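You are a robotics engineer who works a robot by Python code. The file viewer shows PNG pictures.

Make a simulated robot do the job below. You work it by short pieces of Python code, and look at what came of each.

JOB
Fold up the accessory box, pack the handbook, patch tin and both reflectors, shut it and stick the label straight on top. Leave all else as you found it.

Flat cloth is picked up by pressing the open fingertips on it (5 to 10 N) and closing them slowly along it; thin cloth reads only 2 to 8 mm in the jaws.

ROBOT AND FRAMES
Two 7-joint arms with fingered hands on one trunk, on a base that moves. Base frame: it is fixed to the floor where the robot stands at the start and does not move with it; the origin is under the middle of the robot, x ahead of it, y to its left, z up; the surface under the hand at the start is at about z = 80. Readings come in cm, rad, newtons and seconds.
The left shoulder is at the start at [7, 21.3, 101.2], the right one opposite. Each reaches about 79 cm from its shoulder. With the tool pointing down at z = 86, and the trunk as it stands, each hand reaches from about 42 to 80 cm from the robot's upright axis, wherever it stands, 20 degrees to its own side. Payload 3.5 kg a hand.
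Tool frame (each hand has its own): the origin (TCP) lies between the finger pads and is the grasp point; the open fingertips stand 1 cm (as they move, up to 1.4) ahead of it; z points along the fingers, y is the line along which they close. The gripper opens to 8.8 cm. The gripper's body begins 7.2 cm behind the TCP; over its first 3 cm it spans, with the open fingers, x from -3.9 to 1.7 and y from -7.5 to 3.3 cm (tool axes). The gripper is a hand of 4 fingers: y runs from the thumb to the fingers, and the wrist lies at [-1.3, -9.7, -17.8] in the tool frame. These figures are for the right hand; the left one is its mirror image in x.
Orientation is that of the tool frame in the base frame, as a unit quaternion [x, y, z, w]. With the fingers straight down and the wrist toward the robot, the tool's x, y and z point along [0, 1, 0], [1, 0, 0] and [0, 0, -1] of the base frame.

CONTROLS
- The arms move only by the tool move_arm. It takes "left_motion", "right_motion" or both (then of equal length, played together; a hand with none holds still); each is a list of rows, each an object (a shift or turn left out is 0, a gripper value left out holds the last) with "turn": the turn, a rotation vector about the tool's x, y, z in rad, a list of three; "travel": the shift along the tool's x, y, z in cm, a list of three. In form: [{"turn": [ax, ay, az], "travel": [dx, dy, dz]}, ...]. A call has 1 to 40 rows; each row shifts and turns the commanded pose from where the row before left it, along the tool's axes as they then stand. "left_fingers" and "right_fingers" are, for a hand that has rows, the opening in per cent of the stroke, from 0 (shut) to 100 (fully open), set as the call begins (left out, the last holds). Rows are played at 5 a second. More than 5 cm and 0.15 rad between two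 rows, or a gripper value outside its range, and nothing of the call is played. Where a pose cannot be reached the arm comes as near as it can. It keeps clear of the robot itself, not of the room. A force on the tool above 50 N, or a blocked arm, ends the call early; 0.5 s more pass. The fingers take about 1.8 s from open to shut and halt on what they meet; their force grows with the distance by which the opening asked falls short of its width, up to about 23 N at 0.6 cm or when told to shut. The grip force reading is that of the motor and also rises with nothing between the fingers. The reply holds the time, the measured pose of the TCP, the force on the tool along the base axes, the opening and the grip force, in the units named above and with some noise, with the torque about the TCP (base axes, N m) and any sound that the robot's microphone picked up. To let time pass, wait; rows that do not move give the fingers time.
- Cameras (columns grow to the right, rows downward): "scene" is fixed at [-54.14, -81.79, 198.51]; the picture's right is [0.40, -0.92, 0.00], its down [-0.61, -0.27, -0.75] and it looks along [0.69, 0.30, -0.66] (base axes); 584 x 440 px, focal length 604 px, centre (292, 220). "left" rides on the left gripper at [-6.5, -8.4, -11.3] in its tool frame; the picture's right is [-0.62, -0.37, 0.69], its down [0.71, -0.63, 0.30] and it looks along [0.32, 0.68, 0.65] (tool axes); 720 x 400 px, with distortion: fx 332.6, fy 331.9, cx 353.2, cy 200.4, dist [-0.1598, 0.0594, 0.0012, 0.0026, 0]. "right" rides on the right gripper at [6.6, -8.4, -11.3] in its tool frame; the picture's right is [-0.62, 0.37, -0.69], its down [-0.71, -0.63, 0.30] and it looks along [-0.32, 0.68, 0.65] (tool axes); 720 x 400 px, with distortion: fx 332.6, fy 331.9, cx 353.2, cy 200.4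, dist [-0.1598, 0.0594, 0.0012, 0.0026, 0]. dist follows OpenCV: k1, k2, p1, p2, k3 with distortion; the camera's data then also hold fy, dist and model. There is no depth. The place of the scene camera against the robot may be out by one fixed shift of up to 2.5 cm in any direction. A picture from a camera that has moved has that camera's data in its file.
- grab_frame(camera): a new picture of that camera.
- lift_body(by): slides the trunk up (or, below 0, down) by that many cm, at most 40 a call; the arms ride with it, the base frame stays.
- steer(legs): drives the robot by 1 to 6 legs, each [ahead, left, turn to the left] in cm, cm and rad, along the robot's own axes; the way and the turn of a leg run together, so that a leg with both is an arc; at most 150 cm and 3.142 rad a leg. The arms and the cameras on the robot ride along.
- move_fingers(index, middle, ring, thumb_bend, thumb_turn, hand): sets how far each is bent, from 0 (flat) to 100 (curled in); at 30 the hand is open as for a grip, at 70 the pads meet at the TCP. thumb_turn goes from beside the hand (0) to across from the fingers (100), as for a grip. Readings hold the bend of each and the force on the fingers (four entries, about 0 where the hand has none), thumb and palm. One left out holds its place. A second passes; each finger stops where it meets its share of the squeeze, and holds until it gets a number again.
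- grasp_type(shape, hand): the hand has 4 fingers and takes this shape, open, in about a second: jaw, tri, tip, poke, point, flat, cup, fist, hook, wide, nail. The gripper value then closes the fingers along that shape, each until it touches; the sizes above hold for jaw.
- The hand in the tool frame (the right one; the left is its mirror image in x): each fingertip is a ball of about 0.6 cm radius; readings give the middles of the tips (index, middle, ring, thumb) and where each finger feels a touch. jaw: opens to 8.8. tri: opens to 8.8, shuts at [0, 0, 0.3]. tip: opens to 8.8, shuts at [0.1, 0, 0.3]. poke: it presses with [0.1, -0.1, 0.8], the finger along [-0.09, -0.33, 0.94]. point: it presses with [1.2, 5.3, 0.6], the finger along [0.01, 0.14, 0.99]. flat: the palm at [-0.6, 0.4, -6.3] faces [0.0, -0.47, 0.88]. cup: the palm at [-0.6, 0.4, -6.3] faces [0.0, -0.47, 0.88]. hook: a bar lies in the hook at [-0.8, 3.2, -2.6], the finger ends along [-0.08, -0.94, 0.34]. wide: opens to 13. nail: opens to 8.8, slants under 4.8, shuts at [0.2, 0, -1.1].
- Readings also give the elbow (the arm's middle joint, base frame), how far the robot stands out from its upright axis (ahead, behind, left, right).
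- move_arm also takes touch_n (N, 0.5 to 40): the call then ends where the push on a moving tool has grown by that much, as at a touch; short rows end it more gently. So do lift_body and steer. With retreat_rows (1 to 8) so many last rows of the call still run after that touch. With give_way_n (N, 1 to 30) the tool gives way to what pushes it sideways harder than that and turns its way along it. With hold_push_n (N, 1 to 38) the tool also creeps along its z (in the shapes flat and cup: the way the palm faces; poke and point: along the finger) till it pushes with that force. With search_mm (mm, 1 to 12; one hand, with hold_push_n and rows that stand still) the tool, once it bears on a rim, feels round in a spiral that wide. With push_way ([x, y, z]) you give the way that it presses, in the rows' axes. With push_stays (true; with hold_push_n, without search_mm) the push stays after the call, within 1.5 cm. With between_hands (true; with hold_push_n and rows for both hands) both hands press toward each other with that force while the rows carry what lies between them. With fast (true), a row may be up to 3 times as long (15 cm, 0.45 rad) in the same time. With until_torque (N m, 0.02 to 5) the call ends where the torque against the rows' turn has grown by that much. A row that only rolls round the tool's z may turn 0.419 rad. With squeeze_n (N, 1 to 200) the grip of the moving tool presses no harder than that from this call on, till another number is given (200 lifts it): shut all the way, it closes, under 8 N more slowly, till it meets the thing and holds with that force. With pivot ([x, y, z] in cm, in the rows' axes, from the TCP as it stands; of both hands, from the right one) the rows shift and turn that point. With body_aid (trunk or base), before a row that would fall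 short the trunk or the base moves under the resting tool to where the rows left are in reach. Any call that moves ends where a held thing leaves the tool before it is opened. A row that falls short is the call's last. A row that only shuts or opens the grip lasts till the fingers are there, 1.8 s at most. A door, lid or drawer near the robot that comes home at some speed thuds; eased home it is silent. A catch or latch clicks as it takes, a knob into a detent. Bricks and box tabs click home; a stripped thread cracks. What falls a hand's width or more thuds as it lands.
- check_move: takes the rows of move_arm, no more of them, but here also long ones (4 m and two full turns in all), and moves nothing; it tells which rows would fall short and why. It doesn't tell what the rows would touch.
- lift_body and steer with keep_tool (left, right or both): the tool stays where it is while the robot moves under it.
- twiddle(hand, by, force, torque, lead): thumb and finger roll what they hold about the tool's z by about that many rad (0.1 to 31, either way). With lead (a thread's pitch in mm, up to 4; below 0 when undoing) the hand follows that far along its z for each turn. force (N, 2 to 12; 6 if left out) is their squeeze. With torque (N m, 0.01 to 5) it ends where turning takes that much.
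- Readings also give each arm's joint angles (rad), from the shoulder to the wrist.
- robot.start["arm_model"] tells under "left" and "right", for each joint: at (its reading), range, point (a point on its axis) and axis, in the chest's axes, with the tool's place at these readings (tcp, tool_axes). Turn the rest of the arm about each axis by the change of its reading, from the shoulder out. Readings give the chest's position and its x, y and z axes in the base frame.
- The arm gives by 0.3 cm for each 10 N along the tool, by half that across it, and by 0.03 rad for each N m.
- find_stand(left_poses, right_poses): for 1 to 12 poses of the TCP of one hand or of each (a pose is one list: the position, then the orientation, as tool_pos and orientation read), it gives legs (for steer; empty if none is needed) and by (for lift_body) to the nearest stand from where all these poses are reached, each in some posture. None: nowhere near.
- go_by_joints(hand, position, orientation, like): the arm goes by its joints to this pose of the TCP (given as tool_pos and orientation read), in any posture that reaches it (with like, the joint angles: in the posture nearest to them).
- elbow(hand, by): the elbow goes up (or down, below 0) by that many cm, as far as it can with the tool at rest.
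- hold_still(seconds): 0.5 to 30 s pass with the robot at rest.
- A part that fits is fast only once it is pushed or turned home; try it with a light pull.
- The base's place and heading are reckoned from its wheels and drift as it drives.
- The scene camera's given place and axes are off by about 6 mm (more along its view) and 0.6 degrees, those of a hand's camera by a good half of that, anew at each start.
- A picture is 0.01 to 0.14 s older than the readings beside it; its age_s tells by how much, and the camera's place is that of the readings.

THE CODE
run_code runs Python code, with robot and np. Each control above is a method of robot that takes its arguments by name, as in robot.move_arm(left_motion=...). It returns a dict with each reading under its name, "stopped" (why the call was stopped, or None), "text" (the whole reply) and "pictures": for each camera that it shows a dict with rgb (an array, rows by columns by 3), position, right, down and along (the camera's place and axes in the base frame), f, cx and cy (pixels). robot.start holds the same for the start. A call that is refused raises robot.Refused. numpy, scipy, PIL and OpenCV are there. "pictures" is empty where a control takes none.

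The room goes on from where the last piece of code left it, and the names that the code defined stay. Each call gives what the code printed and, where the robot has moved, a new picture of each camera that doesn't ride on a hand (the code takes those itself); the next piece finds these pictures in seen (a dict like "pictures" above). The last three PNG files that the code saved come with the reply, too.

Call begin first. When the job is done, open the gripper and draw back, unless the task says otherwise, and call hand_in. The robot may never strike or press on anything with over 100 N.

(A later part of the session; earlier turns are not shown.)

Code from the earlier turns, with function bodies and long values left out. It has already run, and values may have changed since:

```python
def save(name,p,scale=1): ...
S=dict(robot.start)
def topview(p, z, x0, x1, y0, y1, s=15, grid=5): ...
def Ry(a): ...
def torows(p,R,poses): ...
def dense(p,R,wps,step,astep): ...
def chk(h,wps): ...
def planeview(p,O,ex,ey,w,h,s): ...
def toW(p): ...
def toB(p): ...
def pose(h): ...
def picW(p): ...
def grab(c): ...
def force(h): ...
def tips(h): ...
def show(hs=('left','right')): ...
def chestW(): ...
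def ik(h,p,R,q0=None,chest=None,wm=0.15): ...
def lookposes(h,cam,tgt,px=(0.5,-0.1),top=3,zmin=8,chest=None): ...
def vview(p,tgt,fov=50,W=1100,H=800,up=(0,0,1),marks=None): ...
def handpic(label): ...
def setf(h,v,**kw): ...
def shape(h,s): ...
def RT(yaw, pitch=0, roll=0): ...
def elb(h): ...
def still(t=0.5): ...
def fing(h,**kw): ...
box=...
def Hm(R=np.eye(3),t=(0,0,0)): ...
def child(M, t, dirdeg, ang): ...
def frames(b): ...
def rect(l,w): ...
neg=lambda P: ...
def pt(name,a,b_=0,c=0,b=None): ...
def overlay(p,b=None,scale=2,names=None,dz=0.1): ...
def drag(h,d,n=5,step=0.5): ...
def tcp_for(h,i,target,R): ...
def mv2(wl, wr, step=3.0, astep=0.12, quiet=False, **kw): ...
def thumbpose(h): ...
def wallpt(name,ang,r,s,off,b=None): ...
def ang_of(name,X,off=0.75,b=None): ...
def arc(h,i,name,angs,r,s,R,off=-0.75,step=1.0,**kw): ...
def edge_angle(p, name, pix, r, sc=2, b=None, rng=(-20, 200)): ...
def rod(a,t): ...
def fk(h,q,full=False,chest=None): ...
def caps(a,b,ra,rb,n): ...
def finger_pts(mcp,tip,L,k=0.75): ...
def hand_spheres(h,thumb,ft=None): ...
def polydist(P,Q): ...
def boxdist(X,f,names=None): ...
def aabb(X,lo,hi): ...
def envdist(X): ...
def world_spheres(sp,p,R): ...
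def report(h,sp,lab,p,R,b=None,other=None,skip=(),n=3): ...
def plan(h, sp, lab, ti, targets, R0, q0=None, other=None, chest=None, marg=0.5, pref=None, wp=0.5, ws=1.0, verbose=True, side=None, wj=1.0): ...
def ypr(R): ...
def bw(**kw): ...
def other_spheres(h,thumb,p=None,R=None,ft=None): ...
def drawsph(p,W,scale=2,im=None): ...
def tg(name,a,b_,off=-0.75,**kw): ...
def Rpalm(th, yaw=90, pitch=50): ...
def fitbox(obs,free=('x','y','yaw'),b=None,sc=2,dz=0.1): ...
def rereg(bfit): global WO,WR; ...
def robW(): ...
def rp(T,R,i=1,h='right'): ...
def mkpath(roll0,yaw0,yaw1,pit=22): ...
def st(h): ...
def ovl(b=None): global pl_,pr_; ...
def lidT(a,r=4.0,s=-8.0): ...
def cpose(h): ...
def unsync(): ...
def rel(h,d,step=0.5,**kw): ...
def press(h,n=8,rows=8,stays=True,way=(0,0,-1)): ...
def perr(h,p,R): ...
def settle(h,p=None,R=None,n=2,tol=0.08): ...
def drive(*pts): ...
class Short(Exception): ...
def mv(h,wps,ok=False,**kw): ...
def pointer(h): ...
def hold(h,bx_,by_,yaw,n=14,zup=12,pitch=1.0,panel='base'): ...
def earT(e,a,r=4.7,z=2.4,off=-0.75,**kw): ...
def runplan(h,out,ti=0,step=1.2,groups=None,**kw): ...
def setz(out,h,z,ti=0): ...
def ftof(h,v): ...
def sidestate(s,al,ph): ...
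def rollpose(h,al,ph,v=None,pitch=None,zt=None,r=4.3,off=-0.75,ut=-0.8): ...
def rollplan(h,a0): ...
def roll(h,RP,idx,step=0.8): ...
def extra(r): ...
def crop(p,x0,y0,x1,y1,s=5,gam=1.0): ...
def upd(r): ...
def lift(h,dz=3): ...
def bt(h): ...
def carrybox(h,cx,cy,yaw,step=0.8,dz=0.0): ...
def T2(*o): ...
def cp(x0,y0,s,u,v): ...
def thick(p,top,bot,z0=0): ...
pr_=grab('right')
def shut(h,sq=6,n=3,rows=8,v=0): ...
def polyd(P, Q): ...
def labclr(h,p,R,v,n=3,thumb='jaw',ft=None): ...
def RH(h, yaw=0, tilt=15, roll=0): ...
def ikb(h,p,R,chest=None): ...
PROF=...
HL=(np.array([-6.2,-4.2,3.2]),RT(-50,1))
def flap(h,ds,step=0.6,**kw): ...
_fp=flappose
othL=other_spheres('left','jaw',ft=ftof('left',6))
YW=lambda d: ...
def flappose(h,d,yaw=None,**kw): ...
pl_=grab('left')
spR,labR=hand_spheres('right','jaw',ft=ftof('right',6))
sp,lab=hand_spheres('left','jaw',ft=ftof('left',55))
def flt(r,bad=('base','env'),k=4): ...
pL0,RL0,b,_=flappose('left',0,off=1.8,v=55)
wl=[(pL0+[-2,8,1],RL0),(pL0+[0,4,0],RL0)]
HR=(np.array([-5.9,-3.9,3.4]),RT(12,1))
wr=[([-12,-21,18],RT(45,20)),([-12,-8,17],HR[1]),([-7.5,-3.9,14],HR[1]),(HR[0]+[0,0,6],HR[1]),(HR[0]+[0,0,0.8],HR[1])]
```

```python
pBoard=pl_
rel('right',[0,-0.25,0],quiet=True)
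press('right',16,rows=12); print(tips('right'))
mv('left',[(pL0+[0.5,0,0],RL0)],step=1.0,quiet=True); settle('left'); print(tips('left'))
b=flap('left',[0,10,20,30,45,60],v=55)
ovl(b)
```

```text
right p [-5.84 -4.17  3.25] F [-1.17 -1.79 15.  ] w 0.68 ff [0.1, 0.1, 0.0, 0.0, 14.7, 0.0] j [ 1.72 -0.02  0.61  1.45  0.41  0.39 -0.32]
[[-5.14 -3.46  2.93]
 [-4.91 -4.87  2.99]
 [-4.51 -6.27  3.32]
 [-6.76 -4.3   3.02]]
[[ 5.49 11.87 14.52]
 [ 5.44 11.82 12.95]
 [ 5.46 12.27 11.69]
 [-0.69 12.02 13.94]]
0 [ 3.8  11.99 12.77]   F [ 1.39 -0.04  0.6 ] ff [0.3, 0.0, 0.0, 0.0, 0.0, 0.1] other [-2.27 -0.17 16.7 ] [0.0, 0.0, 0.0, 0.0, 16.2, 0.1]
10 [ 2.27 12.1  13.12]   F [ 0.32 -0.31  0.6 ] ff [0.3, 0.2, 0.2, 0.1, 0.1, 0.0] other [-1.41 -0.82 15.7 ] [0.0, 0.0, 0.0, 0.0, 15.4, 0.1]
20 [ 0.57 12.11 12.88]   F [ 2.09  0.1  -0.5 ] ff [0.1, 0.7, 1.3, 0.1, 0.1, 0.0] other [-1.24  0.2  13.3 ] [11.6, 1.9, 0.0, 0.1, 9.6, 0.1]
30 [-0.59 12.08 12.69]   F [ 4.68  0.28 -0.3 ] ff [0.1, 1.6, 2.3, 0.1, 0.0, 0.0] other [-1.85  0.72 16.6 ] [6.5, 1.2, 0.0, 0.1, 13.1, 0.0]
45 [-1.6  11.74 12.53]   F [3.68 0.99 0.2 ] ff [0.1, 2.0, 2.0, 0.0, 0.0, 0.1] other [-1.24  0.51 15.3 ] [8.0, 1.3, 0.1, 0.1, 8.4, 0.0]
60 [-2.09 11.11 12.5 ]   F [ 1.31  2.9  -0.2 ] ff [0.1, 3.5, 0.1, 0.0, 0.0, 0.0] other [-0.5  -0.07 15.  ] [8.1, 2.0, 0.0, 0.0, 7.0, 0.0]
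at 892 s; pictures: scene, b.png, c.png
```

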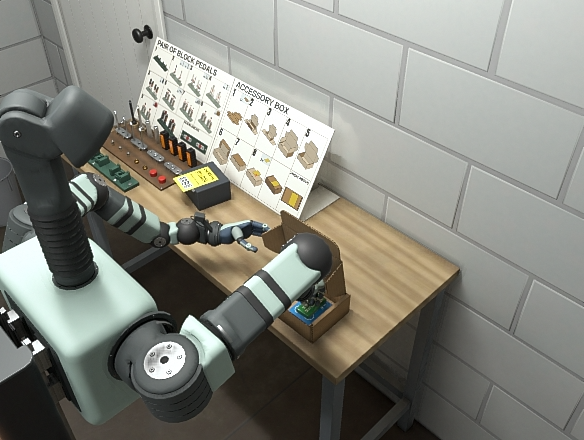

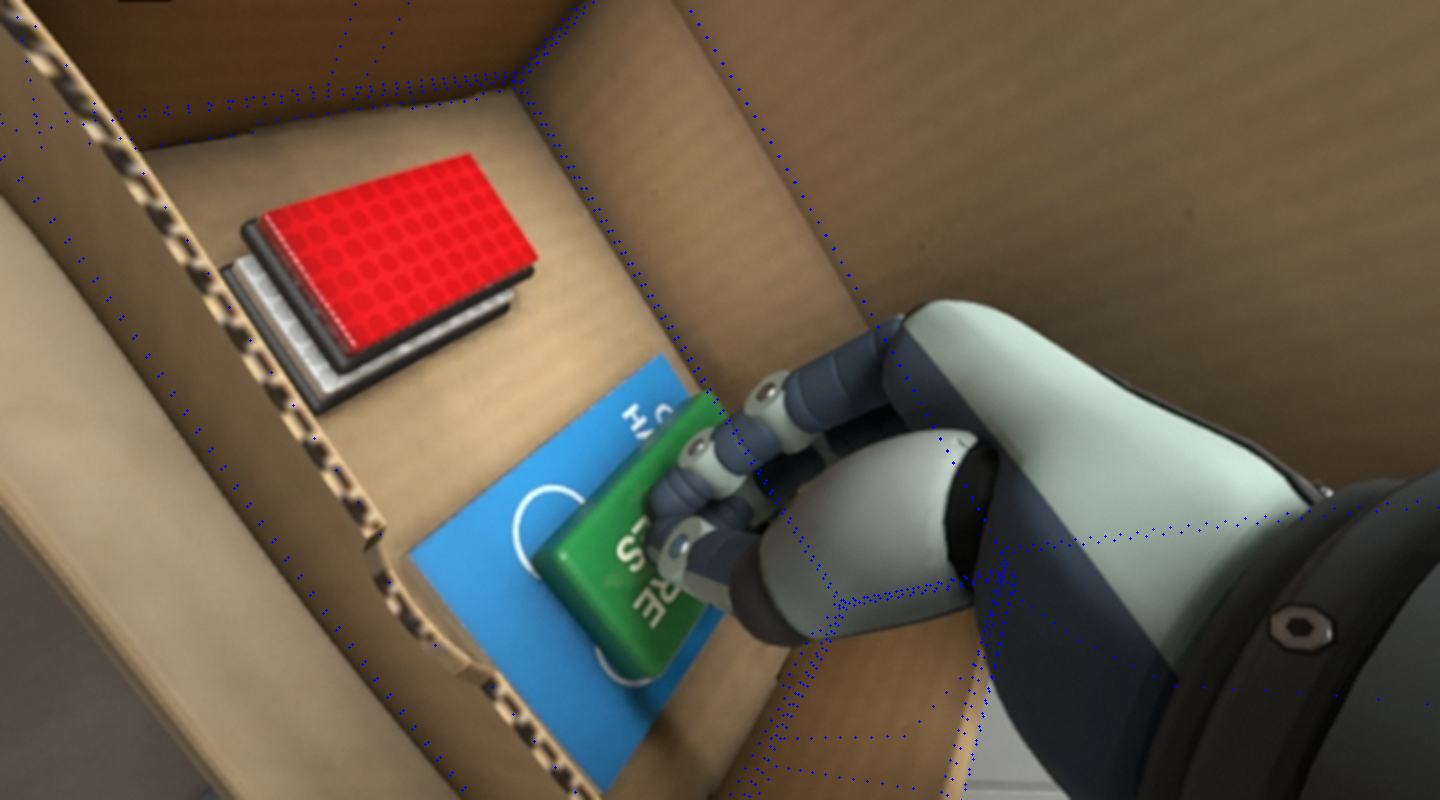

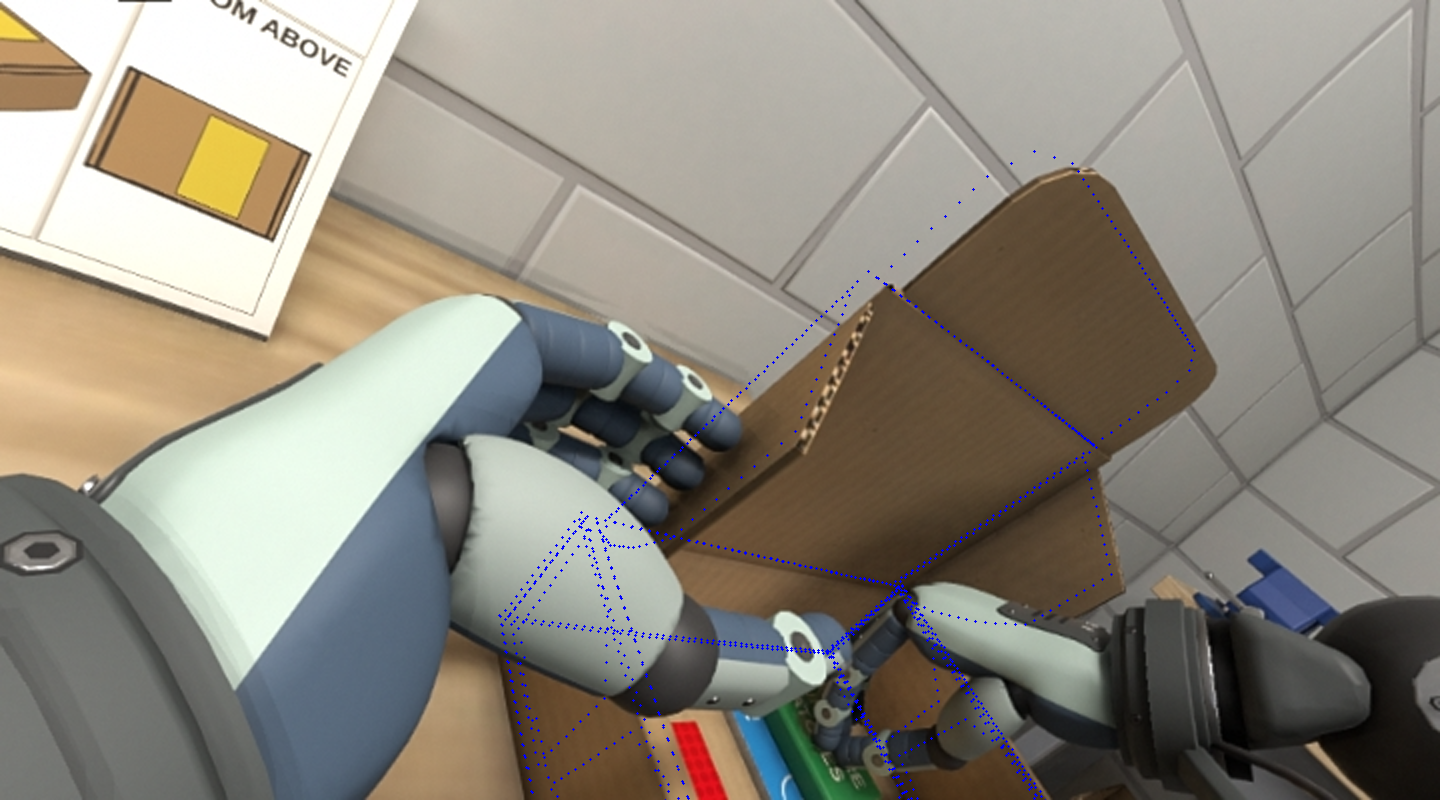

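```python
b=flap('left',[75,90,105,115,125,134],v=55)
pl_=grab('left'); save('a.png',overlay(pl_,b))
b=flap('left',[120,105,86],v=55)
rel('left',[0,2.5,0],step=1,quiet=True); still(1.0)
ovl(bw(DL=92,lid=-2))
```

```text
75 [-1.85 10.54 12.86]   F [ 1.14  3.06 -1.7 ] ff [0.0, 2.9, 0.0, 0.0, 0.0, 0.1] other [-1.55 -0.12 16.  ] [5.0, 1.3, 0.0, 0.0, 12.3, 0.0]
90 [-1.38  9.4  13.16]   F [0.2  2.72 0.  ] ff [1.0, 2.1, 0.0, 0.0, 0.1, 0.0] other [-1.06  0.9  15.1 ] [5.4, 1.5, 0.0, 0.0, 11.1, 0.0]
105 [-1.46  8.26 13.17]   F [ 0.07  3.1  -0.9 ] ff [2.9, 0.0, 0.1, 0.0, 0.0, 0.0] other [-0.67  0.08 15.9 ] [5.4, 1.4, 0.1, 0.0, 11.3, 0.1]
115 [-0.98  7.38 13.37]   F [-0.63  1.79 -0.3 ] ff [0.7, 1.4, 0.0, 0.1, 0.1, 0.0] other [-0.38 -0.13 15.3 ] [5.4, 1.5, 0.0, 0.0, 11.0, 0.0]
125 [-0.39  6.62 13.4 ]   F [-2.04  2.78  0.6 ] ff [2.1, 0.0, 0.1, 0.0, 0.0, 0.1] other [-0.92 -0.11 16.  ] [5.5, 1.5, 0.0, 0.0, 10.8, 0.0]
134 [-0.09  6.1  13.66]   F [-1.32  2.82 -0.1 ] ff [0.1, 2.6, 0.0, 0.1, 0.0, 0.0] other [-0.32  0.31 14.5 ] [5.6, 1.5, 0.1, 0.0, 10.6, 0.0]
120 [-0.73  6.97 13.27]   F [-0.18  1.42  0.2 ] ff [0.0, 1.2, 0.1, 0.0, 0.1, 0.1] other [-1.27  0.29 15.5 ] [5.7, 1.6, 0.1, 0.0, 10.8, 0.0]
105 [-1.14  8.15 13.38]   F [-0.19 -0.07 -0.1 ] ff [0.1, 0.5, 0.0, 0.0, 0.0, 0.0] other [-1.11  0.14 15.7 ] [5.7, 1.6, 0.0, 0.1, 10.9, 0.1]
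86 [-1.37  9.42 13.17]   F [-0.5  -0.07 -0.4 ] ff [0.1, 0.0, 0.0, 0.1, 0.0, 0.0] other [-0.76  1.54 15.3 ] [5.6, 1.5, 0.0, 0.0, 10.6, 0.0]
at 903 s; pictures: scene, a.png, b.png, c.png
```

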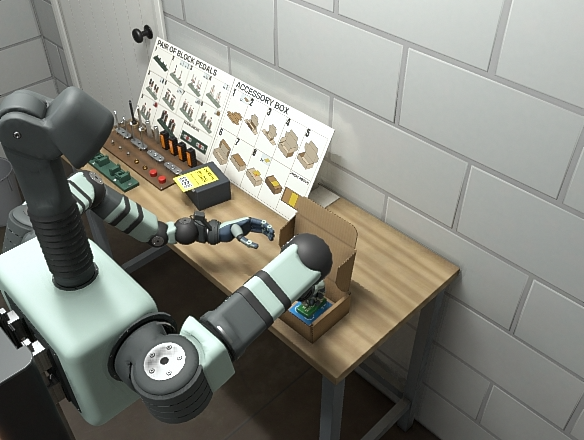

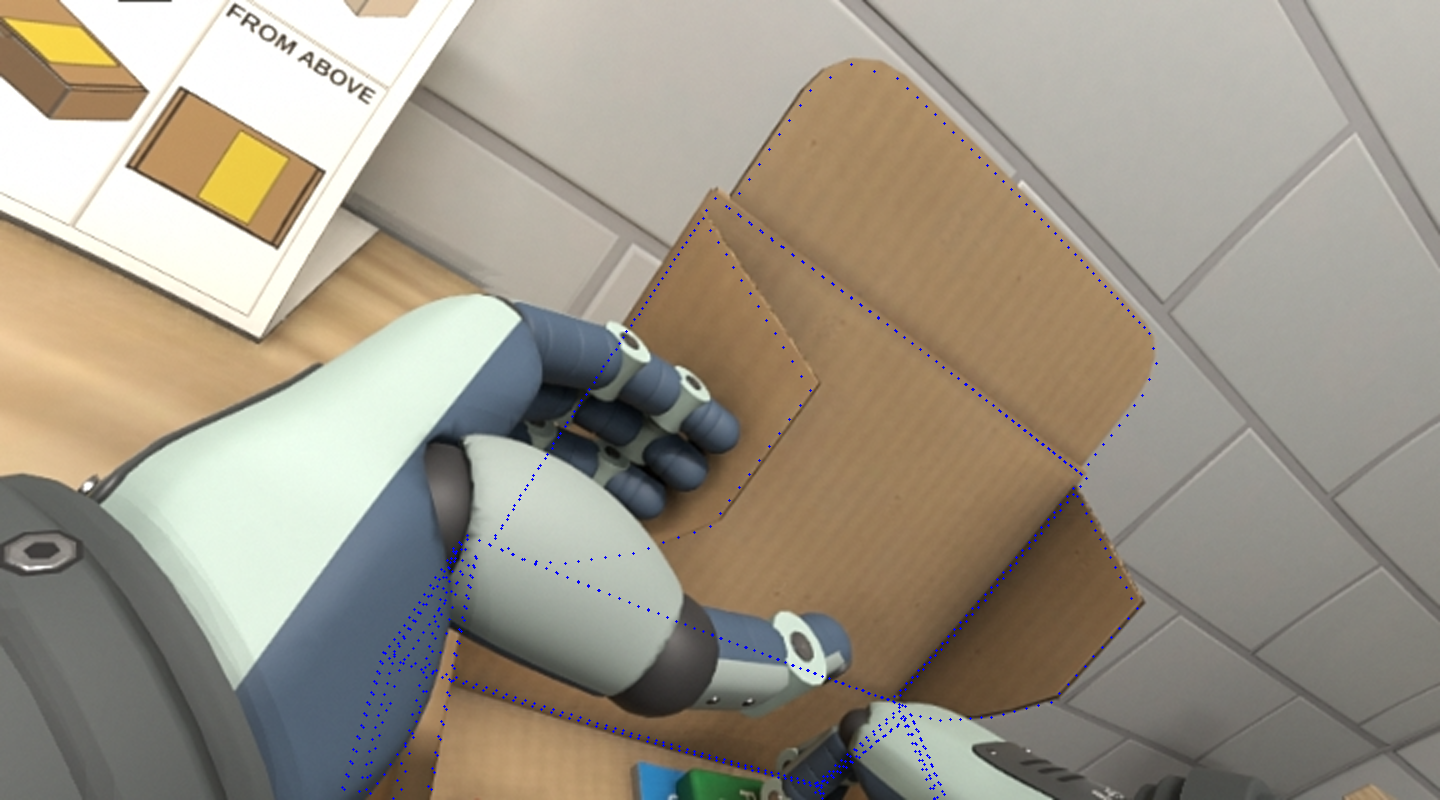

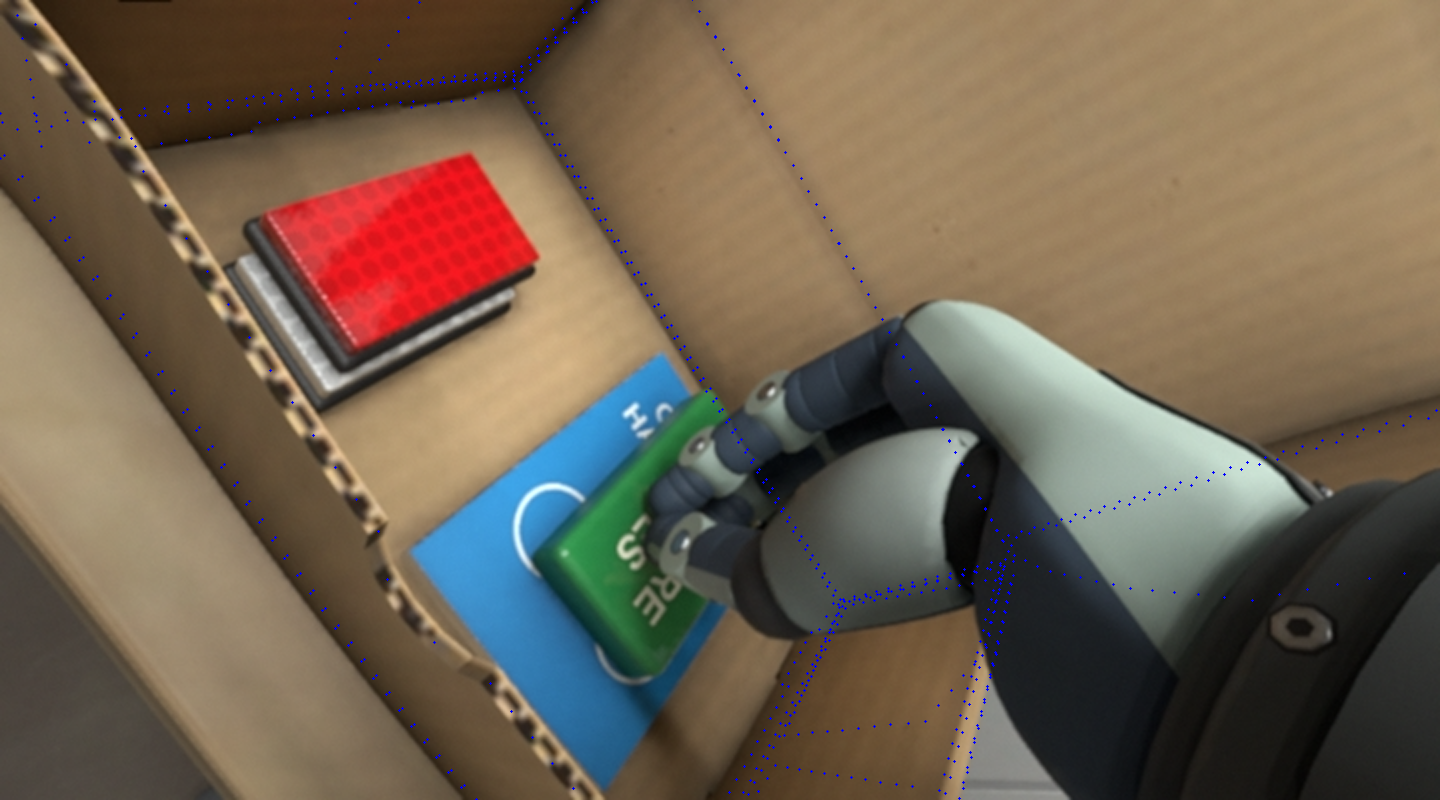

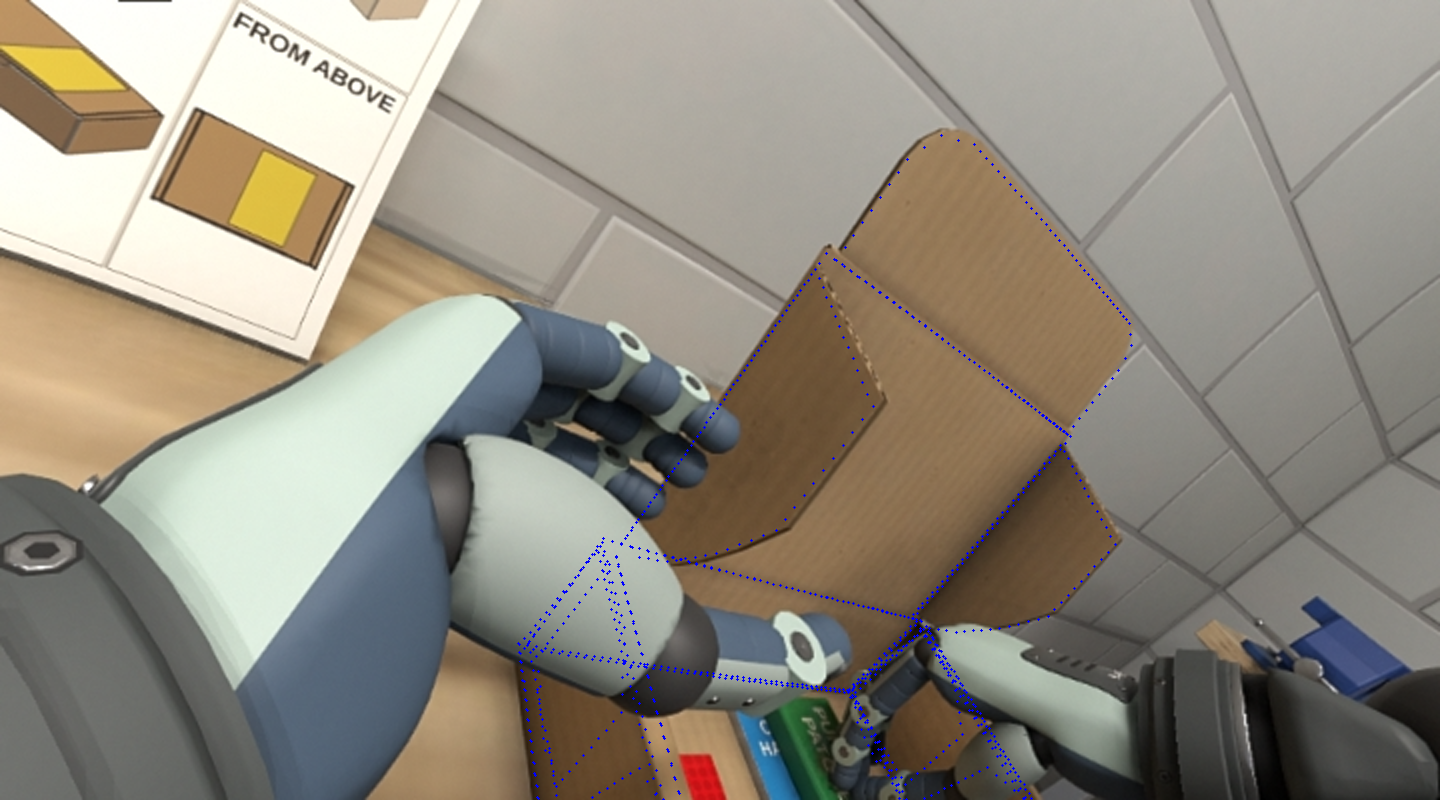

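```python
box.update(DL=92.5,lid=-2)
spL,labL=hand_spheres('left','jaw',ft=ftof('left',70))
for pit in (18,25,32):
    R=RT(-90+box['yaw'],pit); tip=pt('base',0.0,10.75,6.55+0.6); p=tip-R@ftof('left',70)[1]
    print(pit,np.round(p,1),round(ikb('left',p,R)[2],2),[flt(report('left',spL,labL,p,R,b=bw(B=88,lid=l,T=t),n=40),('L2','/L ','L3','FL','BL'),5) for l,t in ((30,60),(60,100),(92,85))])
def tuckpose(tau,l,pitch,psi=0,r=4.6,y=0,B=85):
    b=bw(T=tau,lid=l,B=B); R=RT(box['yaw'],pitch)@Ry(psi)
    return pt('T',r,y,0,b)-R@np.array([0,0,0.3]),R,b
KF=[(0,-2,5),(12,0,20),(25,0,30),(40,-3,38),(55,-6,45),(70,-8,51),(85,-10,57),(100,-10,64)]
spR,labR=hand_spheres('right','jaw',ft=ftof('right',3))
for psi in (0,-15,15):
    print('psi',psi)
    for k in KF[::2]+KF[-1:]:
        p,R,b=tuckpose(*k,psi=psi); q,e,m=ikb('right',p,R)
        print('  ',k,np.round(p,1),'wrist',np.round(p+R@[-1.3,-9.7,-17.8]),'e %.1f m %.2f'%(e,m),report('right',spR,labR,p,R,b=b,n=8))
```

```text
18 [-5.6 13.1  6.5] 0.85 ['t0/L -0.0 t1/L 0.0 f1/DL 0.1 t2/L 0.3 f2/DL 0.4', 'f1/DL -0.1 f1/lid -0.1 t0/L -0.0 t1/L 0.0 f2/DL 0.3', 't0/L -0.0 t1/L 0.0 t2/L 0.3 t0/lid 0.4 t0/DL 0.4']
25 [-5.6 13.   6. ] 0.75 ['t0/L -0.0 t1/L 0.0 f1/DL 0.2 t2/L 0.3 f2/DL 0.6', 't0/L -0.0 t1/L 0.0 f1/DL 0.0 f1/lid 0.3 t2/L 0.3', 't0/L -0.0 t1/L 0.0 t2/L 0.3 t0/lid 0.4 t0/DL 0.4']
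32 [-5.6 12.8  5.6] 0.62 ['t0/L -0.0 t1/L 0.0 f1/DL 0.3 t2/L 0.3 t2/DL 0.7', 't0/L -0.0 t1/L 0.0 f1/DL 0.2 t2/L 0.3 t0/DL 0.4', 't0/L -0.0 t1/L 0.0 t2/L 0.3 t0/lid 0.4 t0/DL 0.4']
psi 0
   (0, -2, 5) [ 4.2 -1.6 24.3] wrist [-7. -3. 41.] e 0.0 m 0.32 t0/T 0.0 t1/T 0.0 t3/T 0.1 t2/T 0.2 f0/T 0.3 f2/T 0.7 f1/T 0.7 th/T 2.1
   (25, 0, 30) [ 1.5 -1.5 24. ] wrist [-16.  -2.  35.] e 0.0 m 0.51 t0/T 0.0 t1/T 0.0 t3/T 0.1 t2/T 0.2 f0/T 0.3 f2/T 0.7 f1/T 0.7 th/T 2.1
   (55, -6, 45) [ 1.2 -1.5 22.8] wrist [-18.  -2.  29.] e 0.0 m 0.64 t1/T 0.0 t0/T 0.0 t3/T 0.1 t2/T 0.2 f0/T 0.5 f1/T 0.9 f2/T 0.9 th/T 2.0
   (85, -10, 57) [ 0.9 -1.5 20.8] wrist [-19.  -2.  22.] e 0.0 m 0.43 t1/T -0.0 t0/T 0.0 t3/T 0.1 t2/T 0.3 f0/T 0.7 f1/T 0.9 f2/T 1.1 th/T 1.7
   (100, -10, 64) [ 0.6 -1.4 19.6] wrist [-20.  -2.  19.] e 0.0 m 0.31 t1/T -0.1 t0/T -0.0 t3/T 0.0 t2/T 0.3 f0/T 0.8 f1/T 1.0 f2/T 1.2 th/T 1.5
psi -15
   (0, -2, 5) [ 4.2 -1.5 24.3] wrist [-7.  2. 41.] e 0.0 m 0.18 t1/T -0.0 t2/T 0.0 t0/T 0.0 t3/T 0.1 f0/T 0.3 f1/T 0.7 f2/T 0.7 th/T 2.1
   (25, 0, 30) [ 1.5 -1.4 24. ] wrist [-16.   3.  34.] e 0.0 m 0.47 t1/T -0.0 t0/T 0.0 t2/T 0.1 t3/T 0.1 f0/T 0.4 f1/T 0.7 f2/T 0.8 th/T 2.1
   (55, -6, 45) [ 1.2 -1.4 22.8] wrist [-18.   3.  28.] e 0.0 m 0.43 t1/T 0.0 t0/T 0.0 t3/T 0.1 t2/T 0.2 f0/T 0.5 f1/T 0.9 f2/T 1.0 th/T 2.0
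   (85, -10, 57) [ 0.9 -1.4 20.8] wrist [-19.   3.  22.] e 0.0 m 0.33 t0/T -0.0 t1/T 0.0 t3/T 0.1 t2/T 0.4 f0/T 0.7 f1/T 1.0 f2/T 1.3 th/T 1.7
   (100, -10, 64) [ 0.6 -1.4 19.6] wrist [-19.   3.  19.] e 0.0 m 0.25 t0/T -0.1 t3/T 0.0 t1/T 0.0 t2/T 0.5 f0/T 0.7 f1/T 1.0 f2/T 1.4 th/T 1.5
psi 15
   (0, -2, 5) [ 4.2 -1.6 24.3] wrist [-7. -7. 40.] e 0.0 m 0.54 t0/T -0.0 t1/T 0.1 t3/T 0.1 t2/T 0.3 f0/T 0.3 f1/T 0.8 f2/T 0.8 th/T 2.1
   (25, 0, 30) [ 1.5 -1.6 24. ] wrist [-15.  -7.  34.] e 0.0 m 0.74 t0/T 0.0 t1/T 0.1 t3/T 0.1 t2/T 0.3 f0/T 0.3 f1/T 0.8 f2/T 0.8 th/T 2.1
   (55, -6, 45) [ 1.2 -1.5 22.8] wrist [-18.  -7.  28.] e 0.0 m 0.76 t1/T 0.0 t0/T 0.0 t3/T 0.1 t2/T 0.2 f0/T 0.5 f1/T 0.9 f2/T 0.9 th/T 2.0
   (85, -10, 57) [ 0.9 -1.5 20.8] wrist [-19.  -7.  22.] e 0.0 m 0.39 t1/T -0.1 t0/T 0.1 t3/T 0.1 t2/T 0.1 f0/T 0.7 f1/T 0.9 f2/T 1.0 th/T 1.7
   (100, -10, 64) [ 0.6 -1.5 19.6] wrist [-19.  -7.  18.] e 0.0 m 0.37 t1/T -0.1 t3/T 0.0 t0/T 0.0 t2/T 0.1 f0/T 0.8 f1/T 0.9 f2/T 1.0 th/T 1.5
at 903 s; pictures: none, as the robot has not moved
```

```python
RS=RT(-90+box['yaw'],34); tipS=pt('base',0.0,10.8,6.55+0.6); pS=tipS-RS@ftof('left',70)[1]
p,R=cpose('left')
w=[(p+[-1,7,1],R),(pS+[0,5,6],RS),(pS+[0,0.3,1.0],RS)]
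print(chk('left',w).split('\n')[0])
mv('left',w[:1],quiet=True); mv('left',w[1:2],quiet=True,fingers=70); mv('left',w[2:],step=1.2,quiet=True); settle('left'); still(0.5)
print(bt('left')); ovl()
```

```text
every row is in reach
[[-1.41 10.99  8.15]
 [-0.01 11.17  8.17]
 [ 1.44 11.26  8.39]
 [-0.88 17.34  3.9 ]]
at 911 s; pictures: scene, b.png, c.png
```

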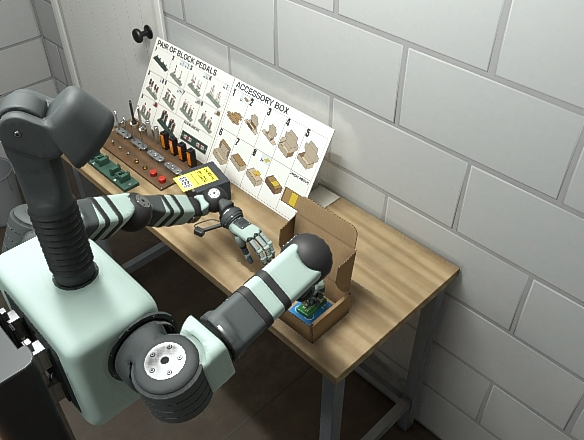

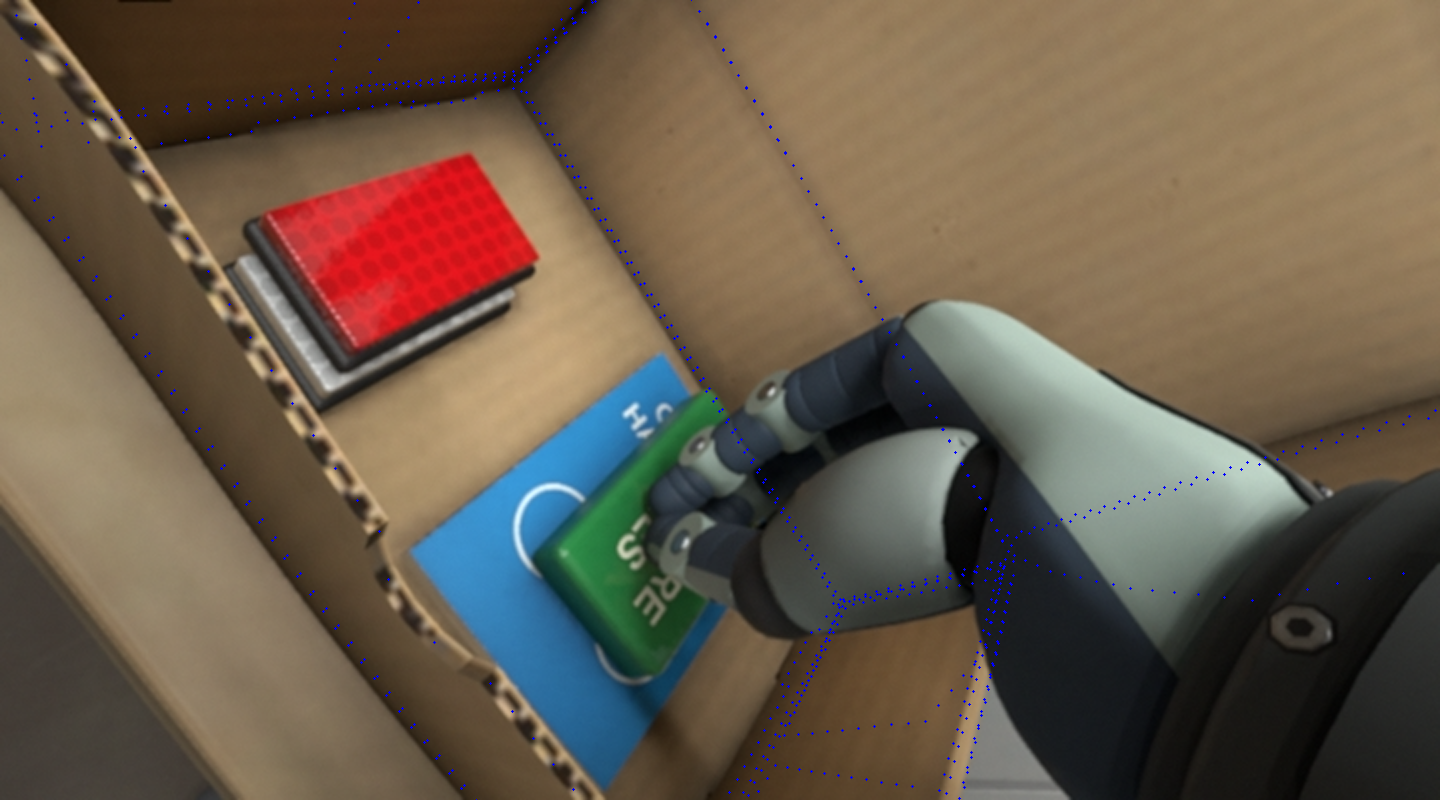

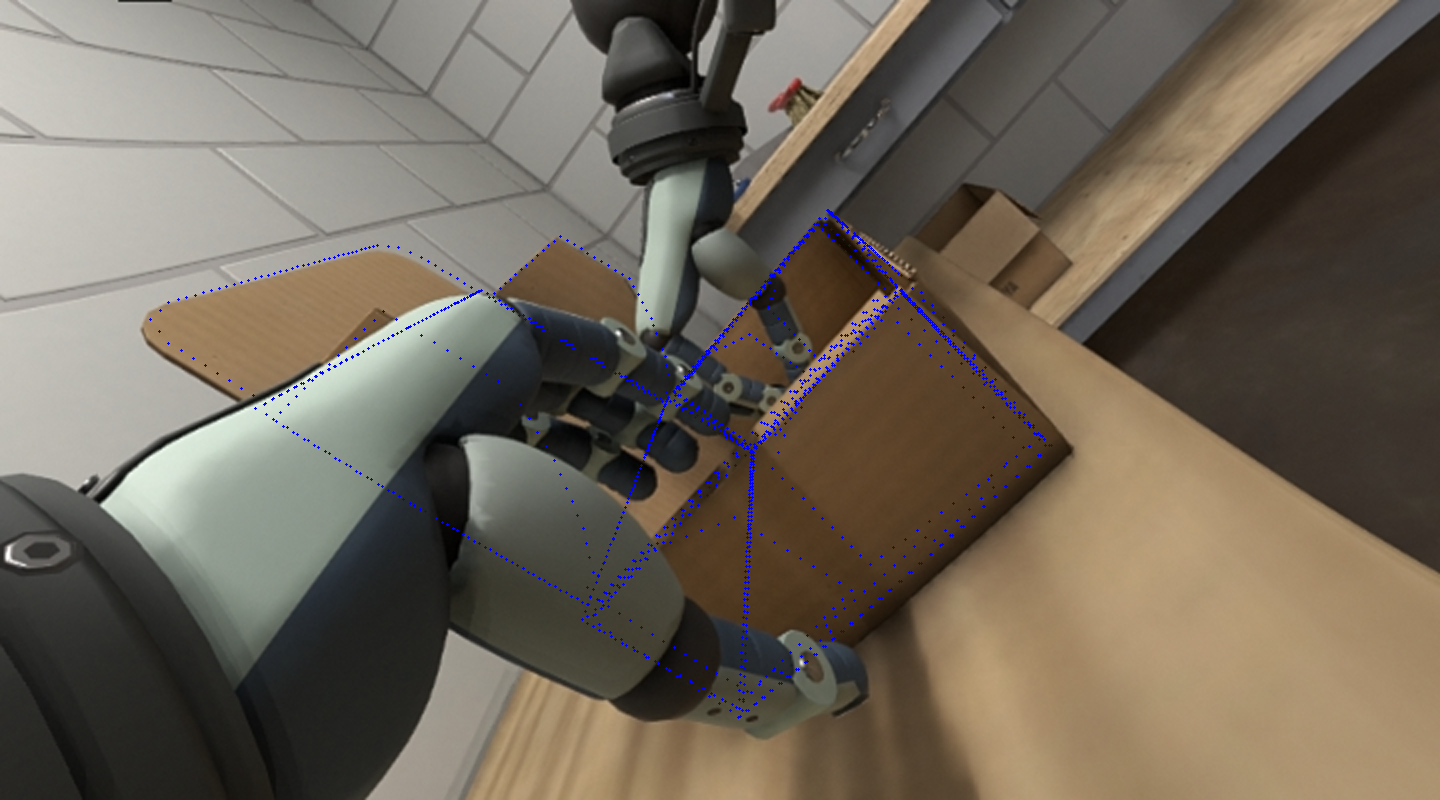

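```python
rel('left',[0,-0.38,-0.6],quiet=True); print(bt('left'))
press('left',15,rows=12); print(bt('left'),S.get('left_touch'))
lift('right',2); mv('right',[([-7.5,-3.9,14],HR[1]),([-10,-3,22],HR[1])],quiet=True); st('left'); print(bt('left'))
ovl()
```

```text
[[-1.34 10.74  7.4 ]
 [ 0.06 10.92  7.42]
 [ 1.51 11.    7.64]
 [-0.81 17.09  3.15]]
  | heard: click, click
SOUND click, click
  left p [-5.64 12.59  5.4 ] F [-1.25 -0.97 15.4 ] w 6.29 ff [6.6, 9.4, 0.0, 0.0, 0.1, 0.0] j [ 1.03  0.39  1.22  0.32 -0.64 -1.43 -1.58]
[[-1.47 10.57  7.11]
 [-0.06 10.62  7.16]
 [ 1.38 10.84  7.38]
 [-0.88 16.82  2.72]] [[-0.48, 3.53, 0.61], [0.95, 3.61, 0.69], None, None]
STOP stopped in row 2 (right hand): the held thing left the tool; the commanded pose is now the measured one
   F [-2.89  0.67 16.8 ] ff [6.5, 10.1, 0.1, 0.0, 0.0, 0.0] other [-0.49  0.78  1.3 ] [0.0, 0.1, 0.1, 0.1, 0.0, 0.0]
[[-1.32 10.71  6.88]
 [ 0.08 10.63  7.05]
 [ 1.52 10.85  7.28]
 [-0.71 16.85  2.63]]
at 919 s; pictures: scene, b.png, c.png
```

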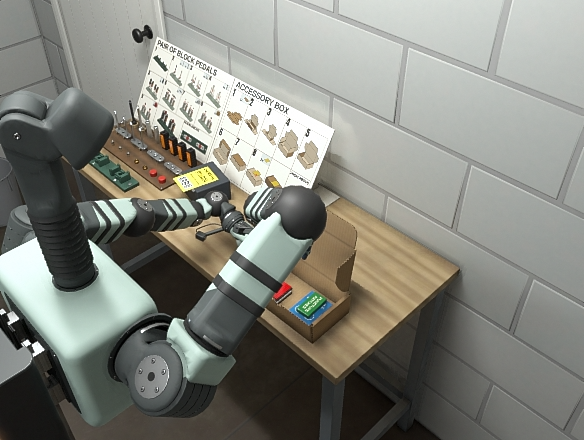

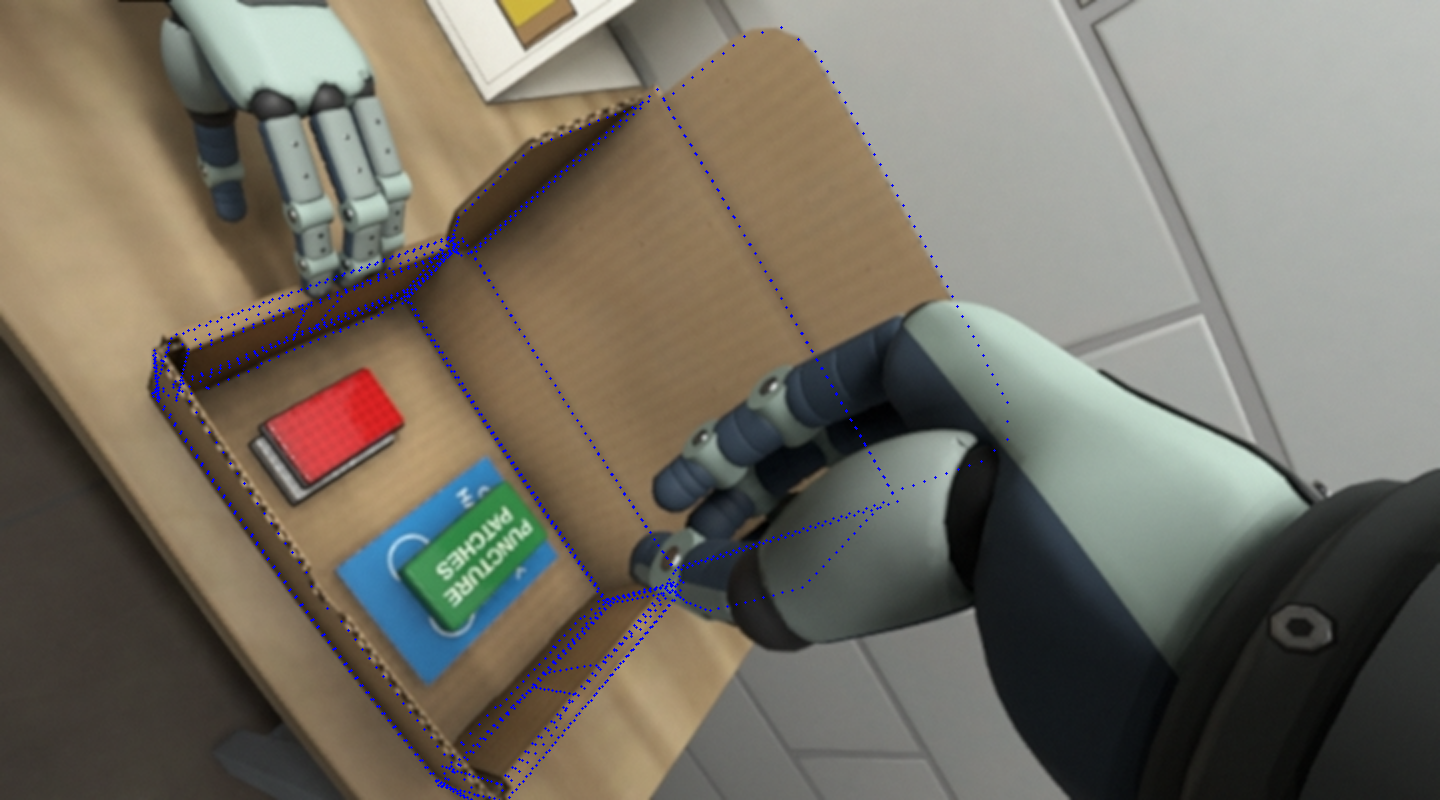

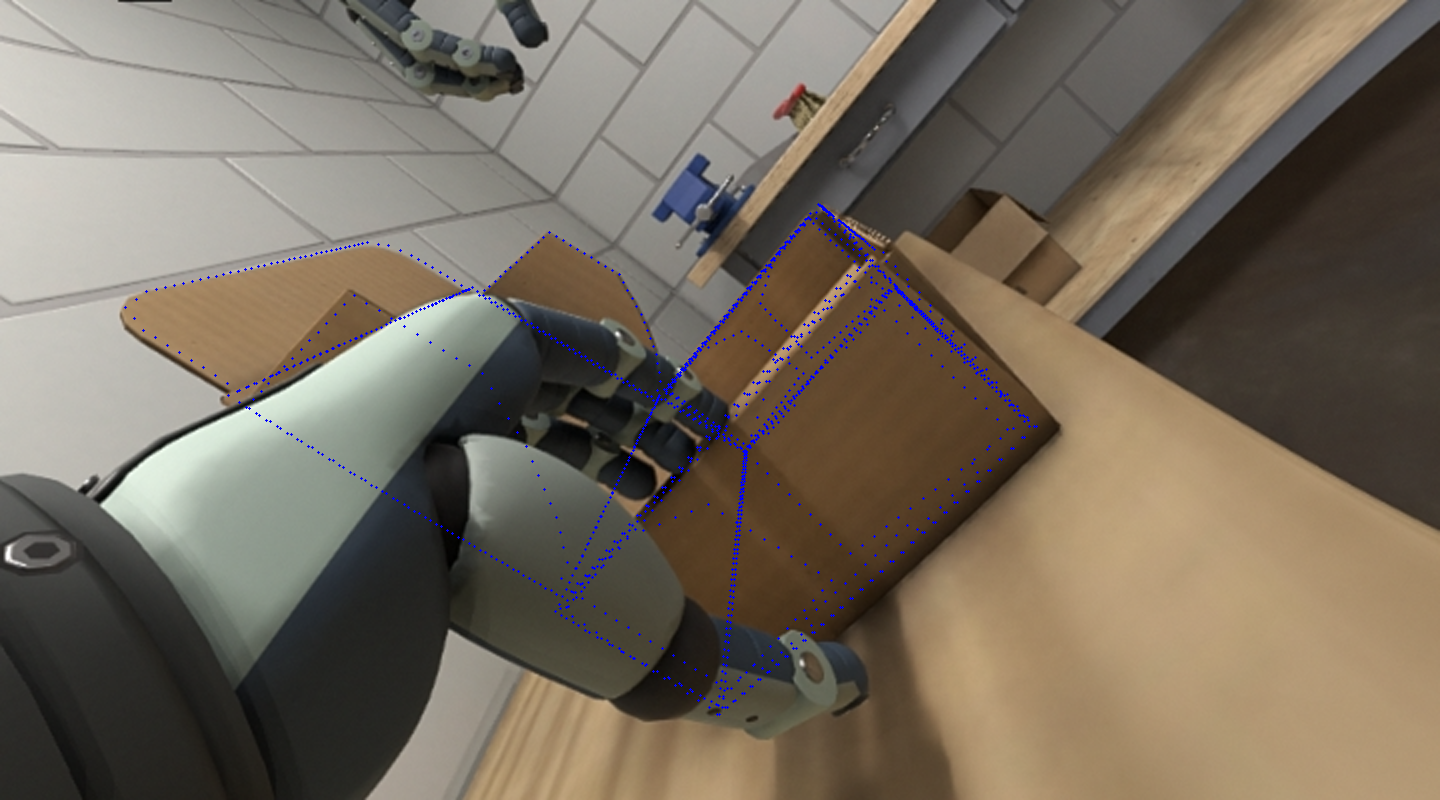

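```python
RSr=RT(90+box['yaw'],20); tipR=pt('base',0.0,-10.6,6.55+0.6); pSr=tipR-RSr@ftof('right',70)[1]
w=[([-11,-16,20],RT(50,10)),(pSr+[-1,-3,6],RSr),(pSr+[0,0,0.8],RSr)]
print(chk('right',w+[(pSr+[0,0,-0.5],RSr)]).split('\n')[0], ikb('right',pSr,RSr)[1:])
spR,labR=hand_spheres('right','jaw',ft=ftof('right',70)); print(report('right',spR,labR,pSr,RSr,n=12)); print(report('right',spR,labR,*w[1],n=3))
mv('right',w[:2],fingers=70,quiet=True); mv('right',w[2:],step=1.2,quiet=True); settle('right'); print(bt('right'))
press('right',15,rows=14,stays=False); print(bt('right'),S.get('right_touch'))
ovl()
```

```text
every row is in reach (0.00017606164822909508, 0.792555544976239)
t0/R2 -0.0 t1/R2 0.0 t0/R 0.0 t1/R 0.1 t0/R3 0.1 t1/R3 0.2 t2/R2 0.3 t2/R 0.4 t2/R3 0.5 t0/FR 0.8 f0/R2 1.0 f0/R 1.0
f2/DR 3.9 t2/DR 4.0 f1/DR 4.4
[[ -1.25 -10.62   8.02]
 [  0.17 -10.55   8.02]
 [  1.48 -10.75   8.35]
 [ -0.76 -17.62   5.46]]
  | heard: click, click
SOUND click, click
  right p [ -6.41 -15.36   6.36] F [-2.23 -2.7  15.9 ] w 6.16 ff [0.0, 15.2, 0.0, 0.1, 0.0, 0.0] j [ 1.42  0.46  0.73  0.87 -0.46 -0.99 -1.66]
[[ -1.32 -10.61   7.24]
 [  0.15 -10.55   7.16]
 [  1.41 -10.74   7.6 ]
 [ -0.76 -17.54   4.52]] [None, [-0.71, 3.66, 0.98], None, None]
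at 929 s; pictures: scene, b.png, c.png
```

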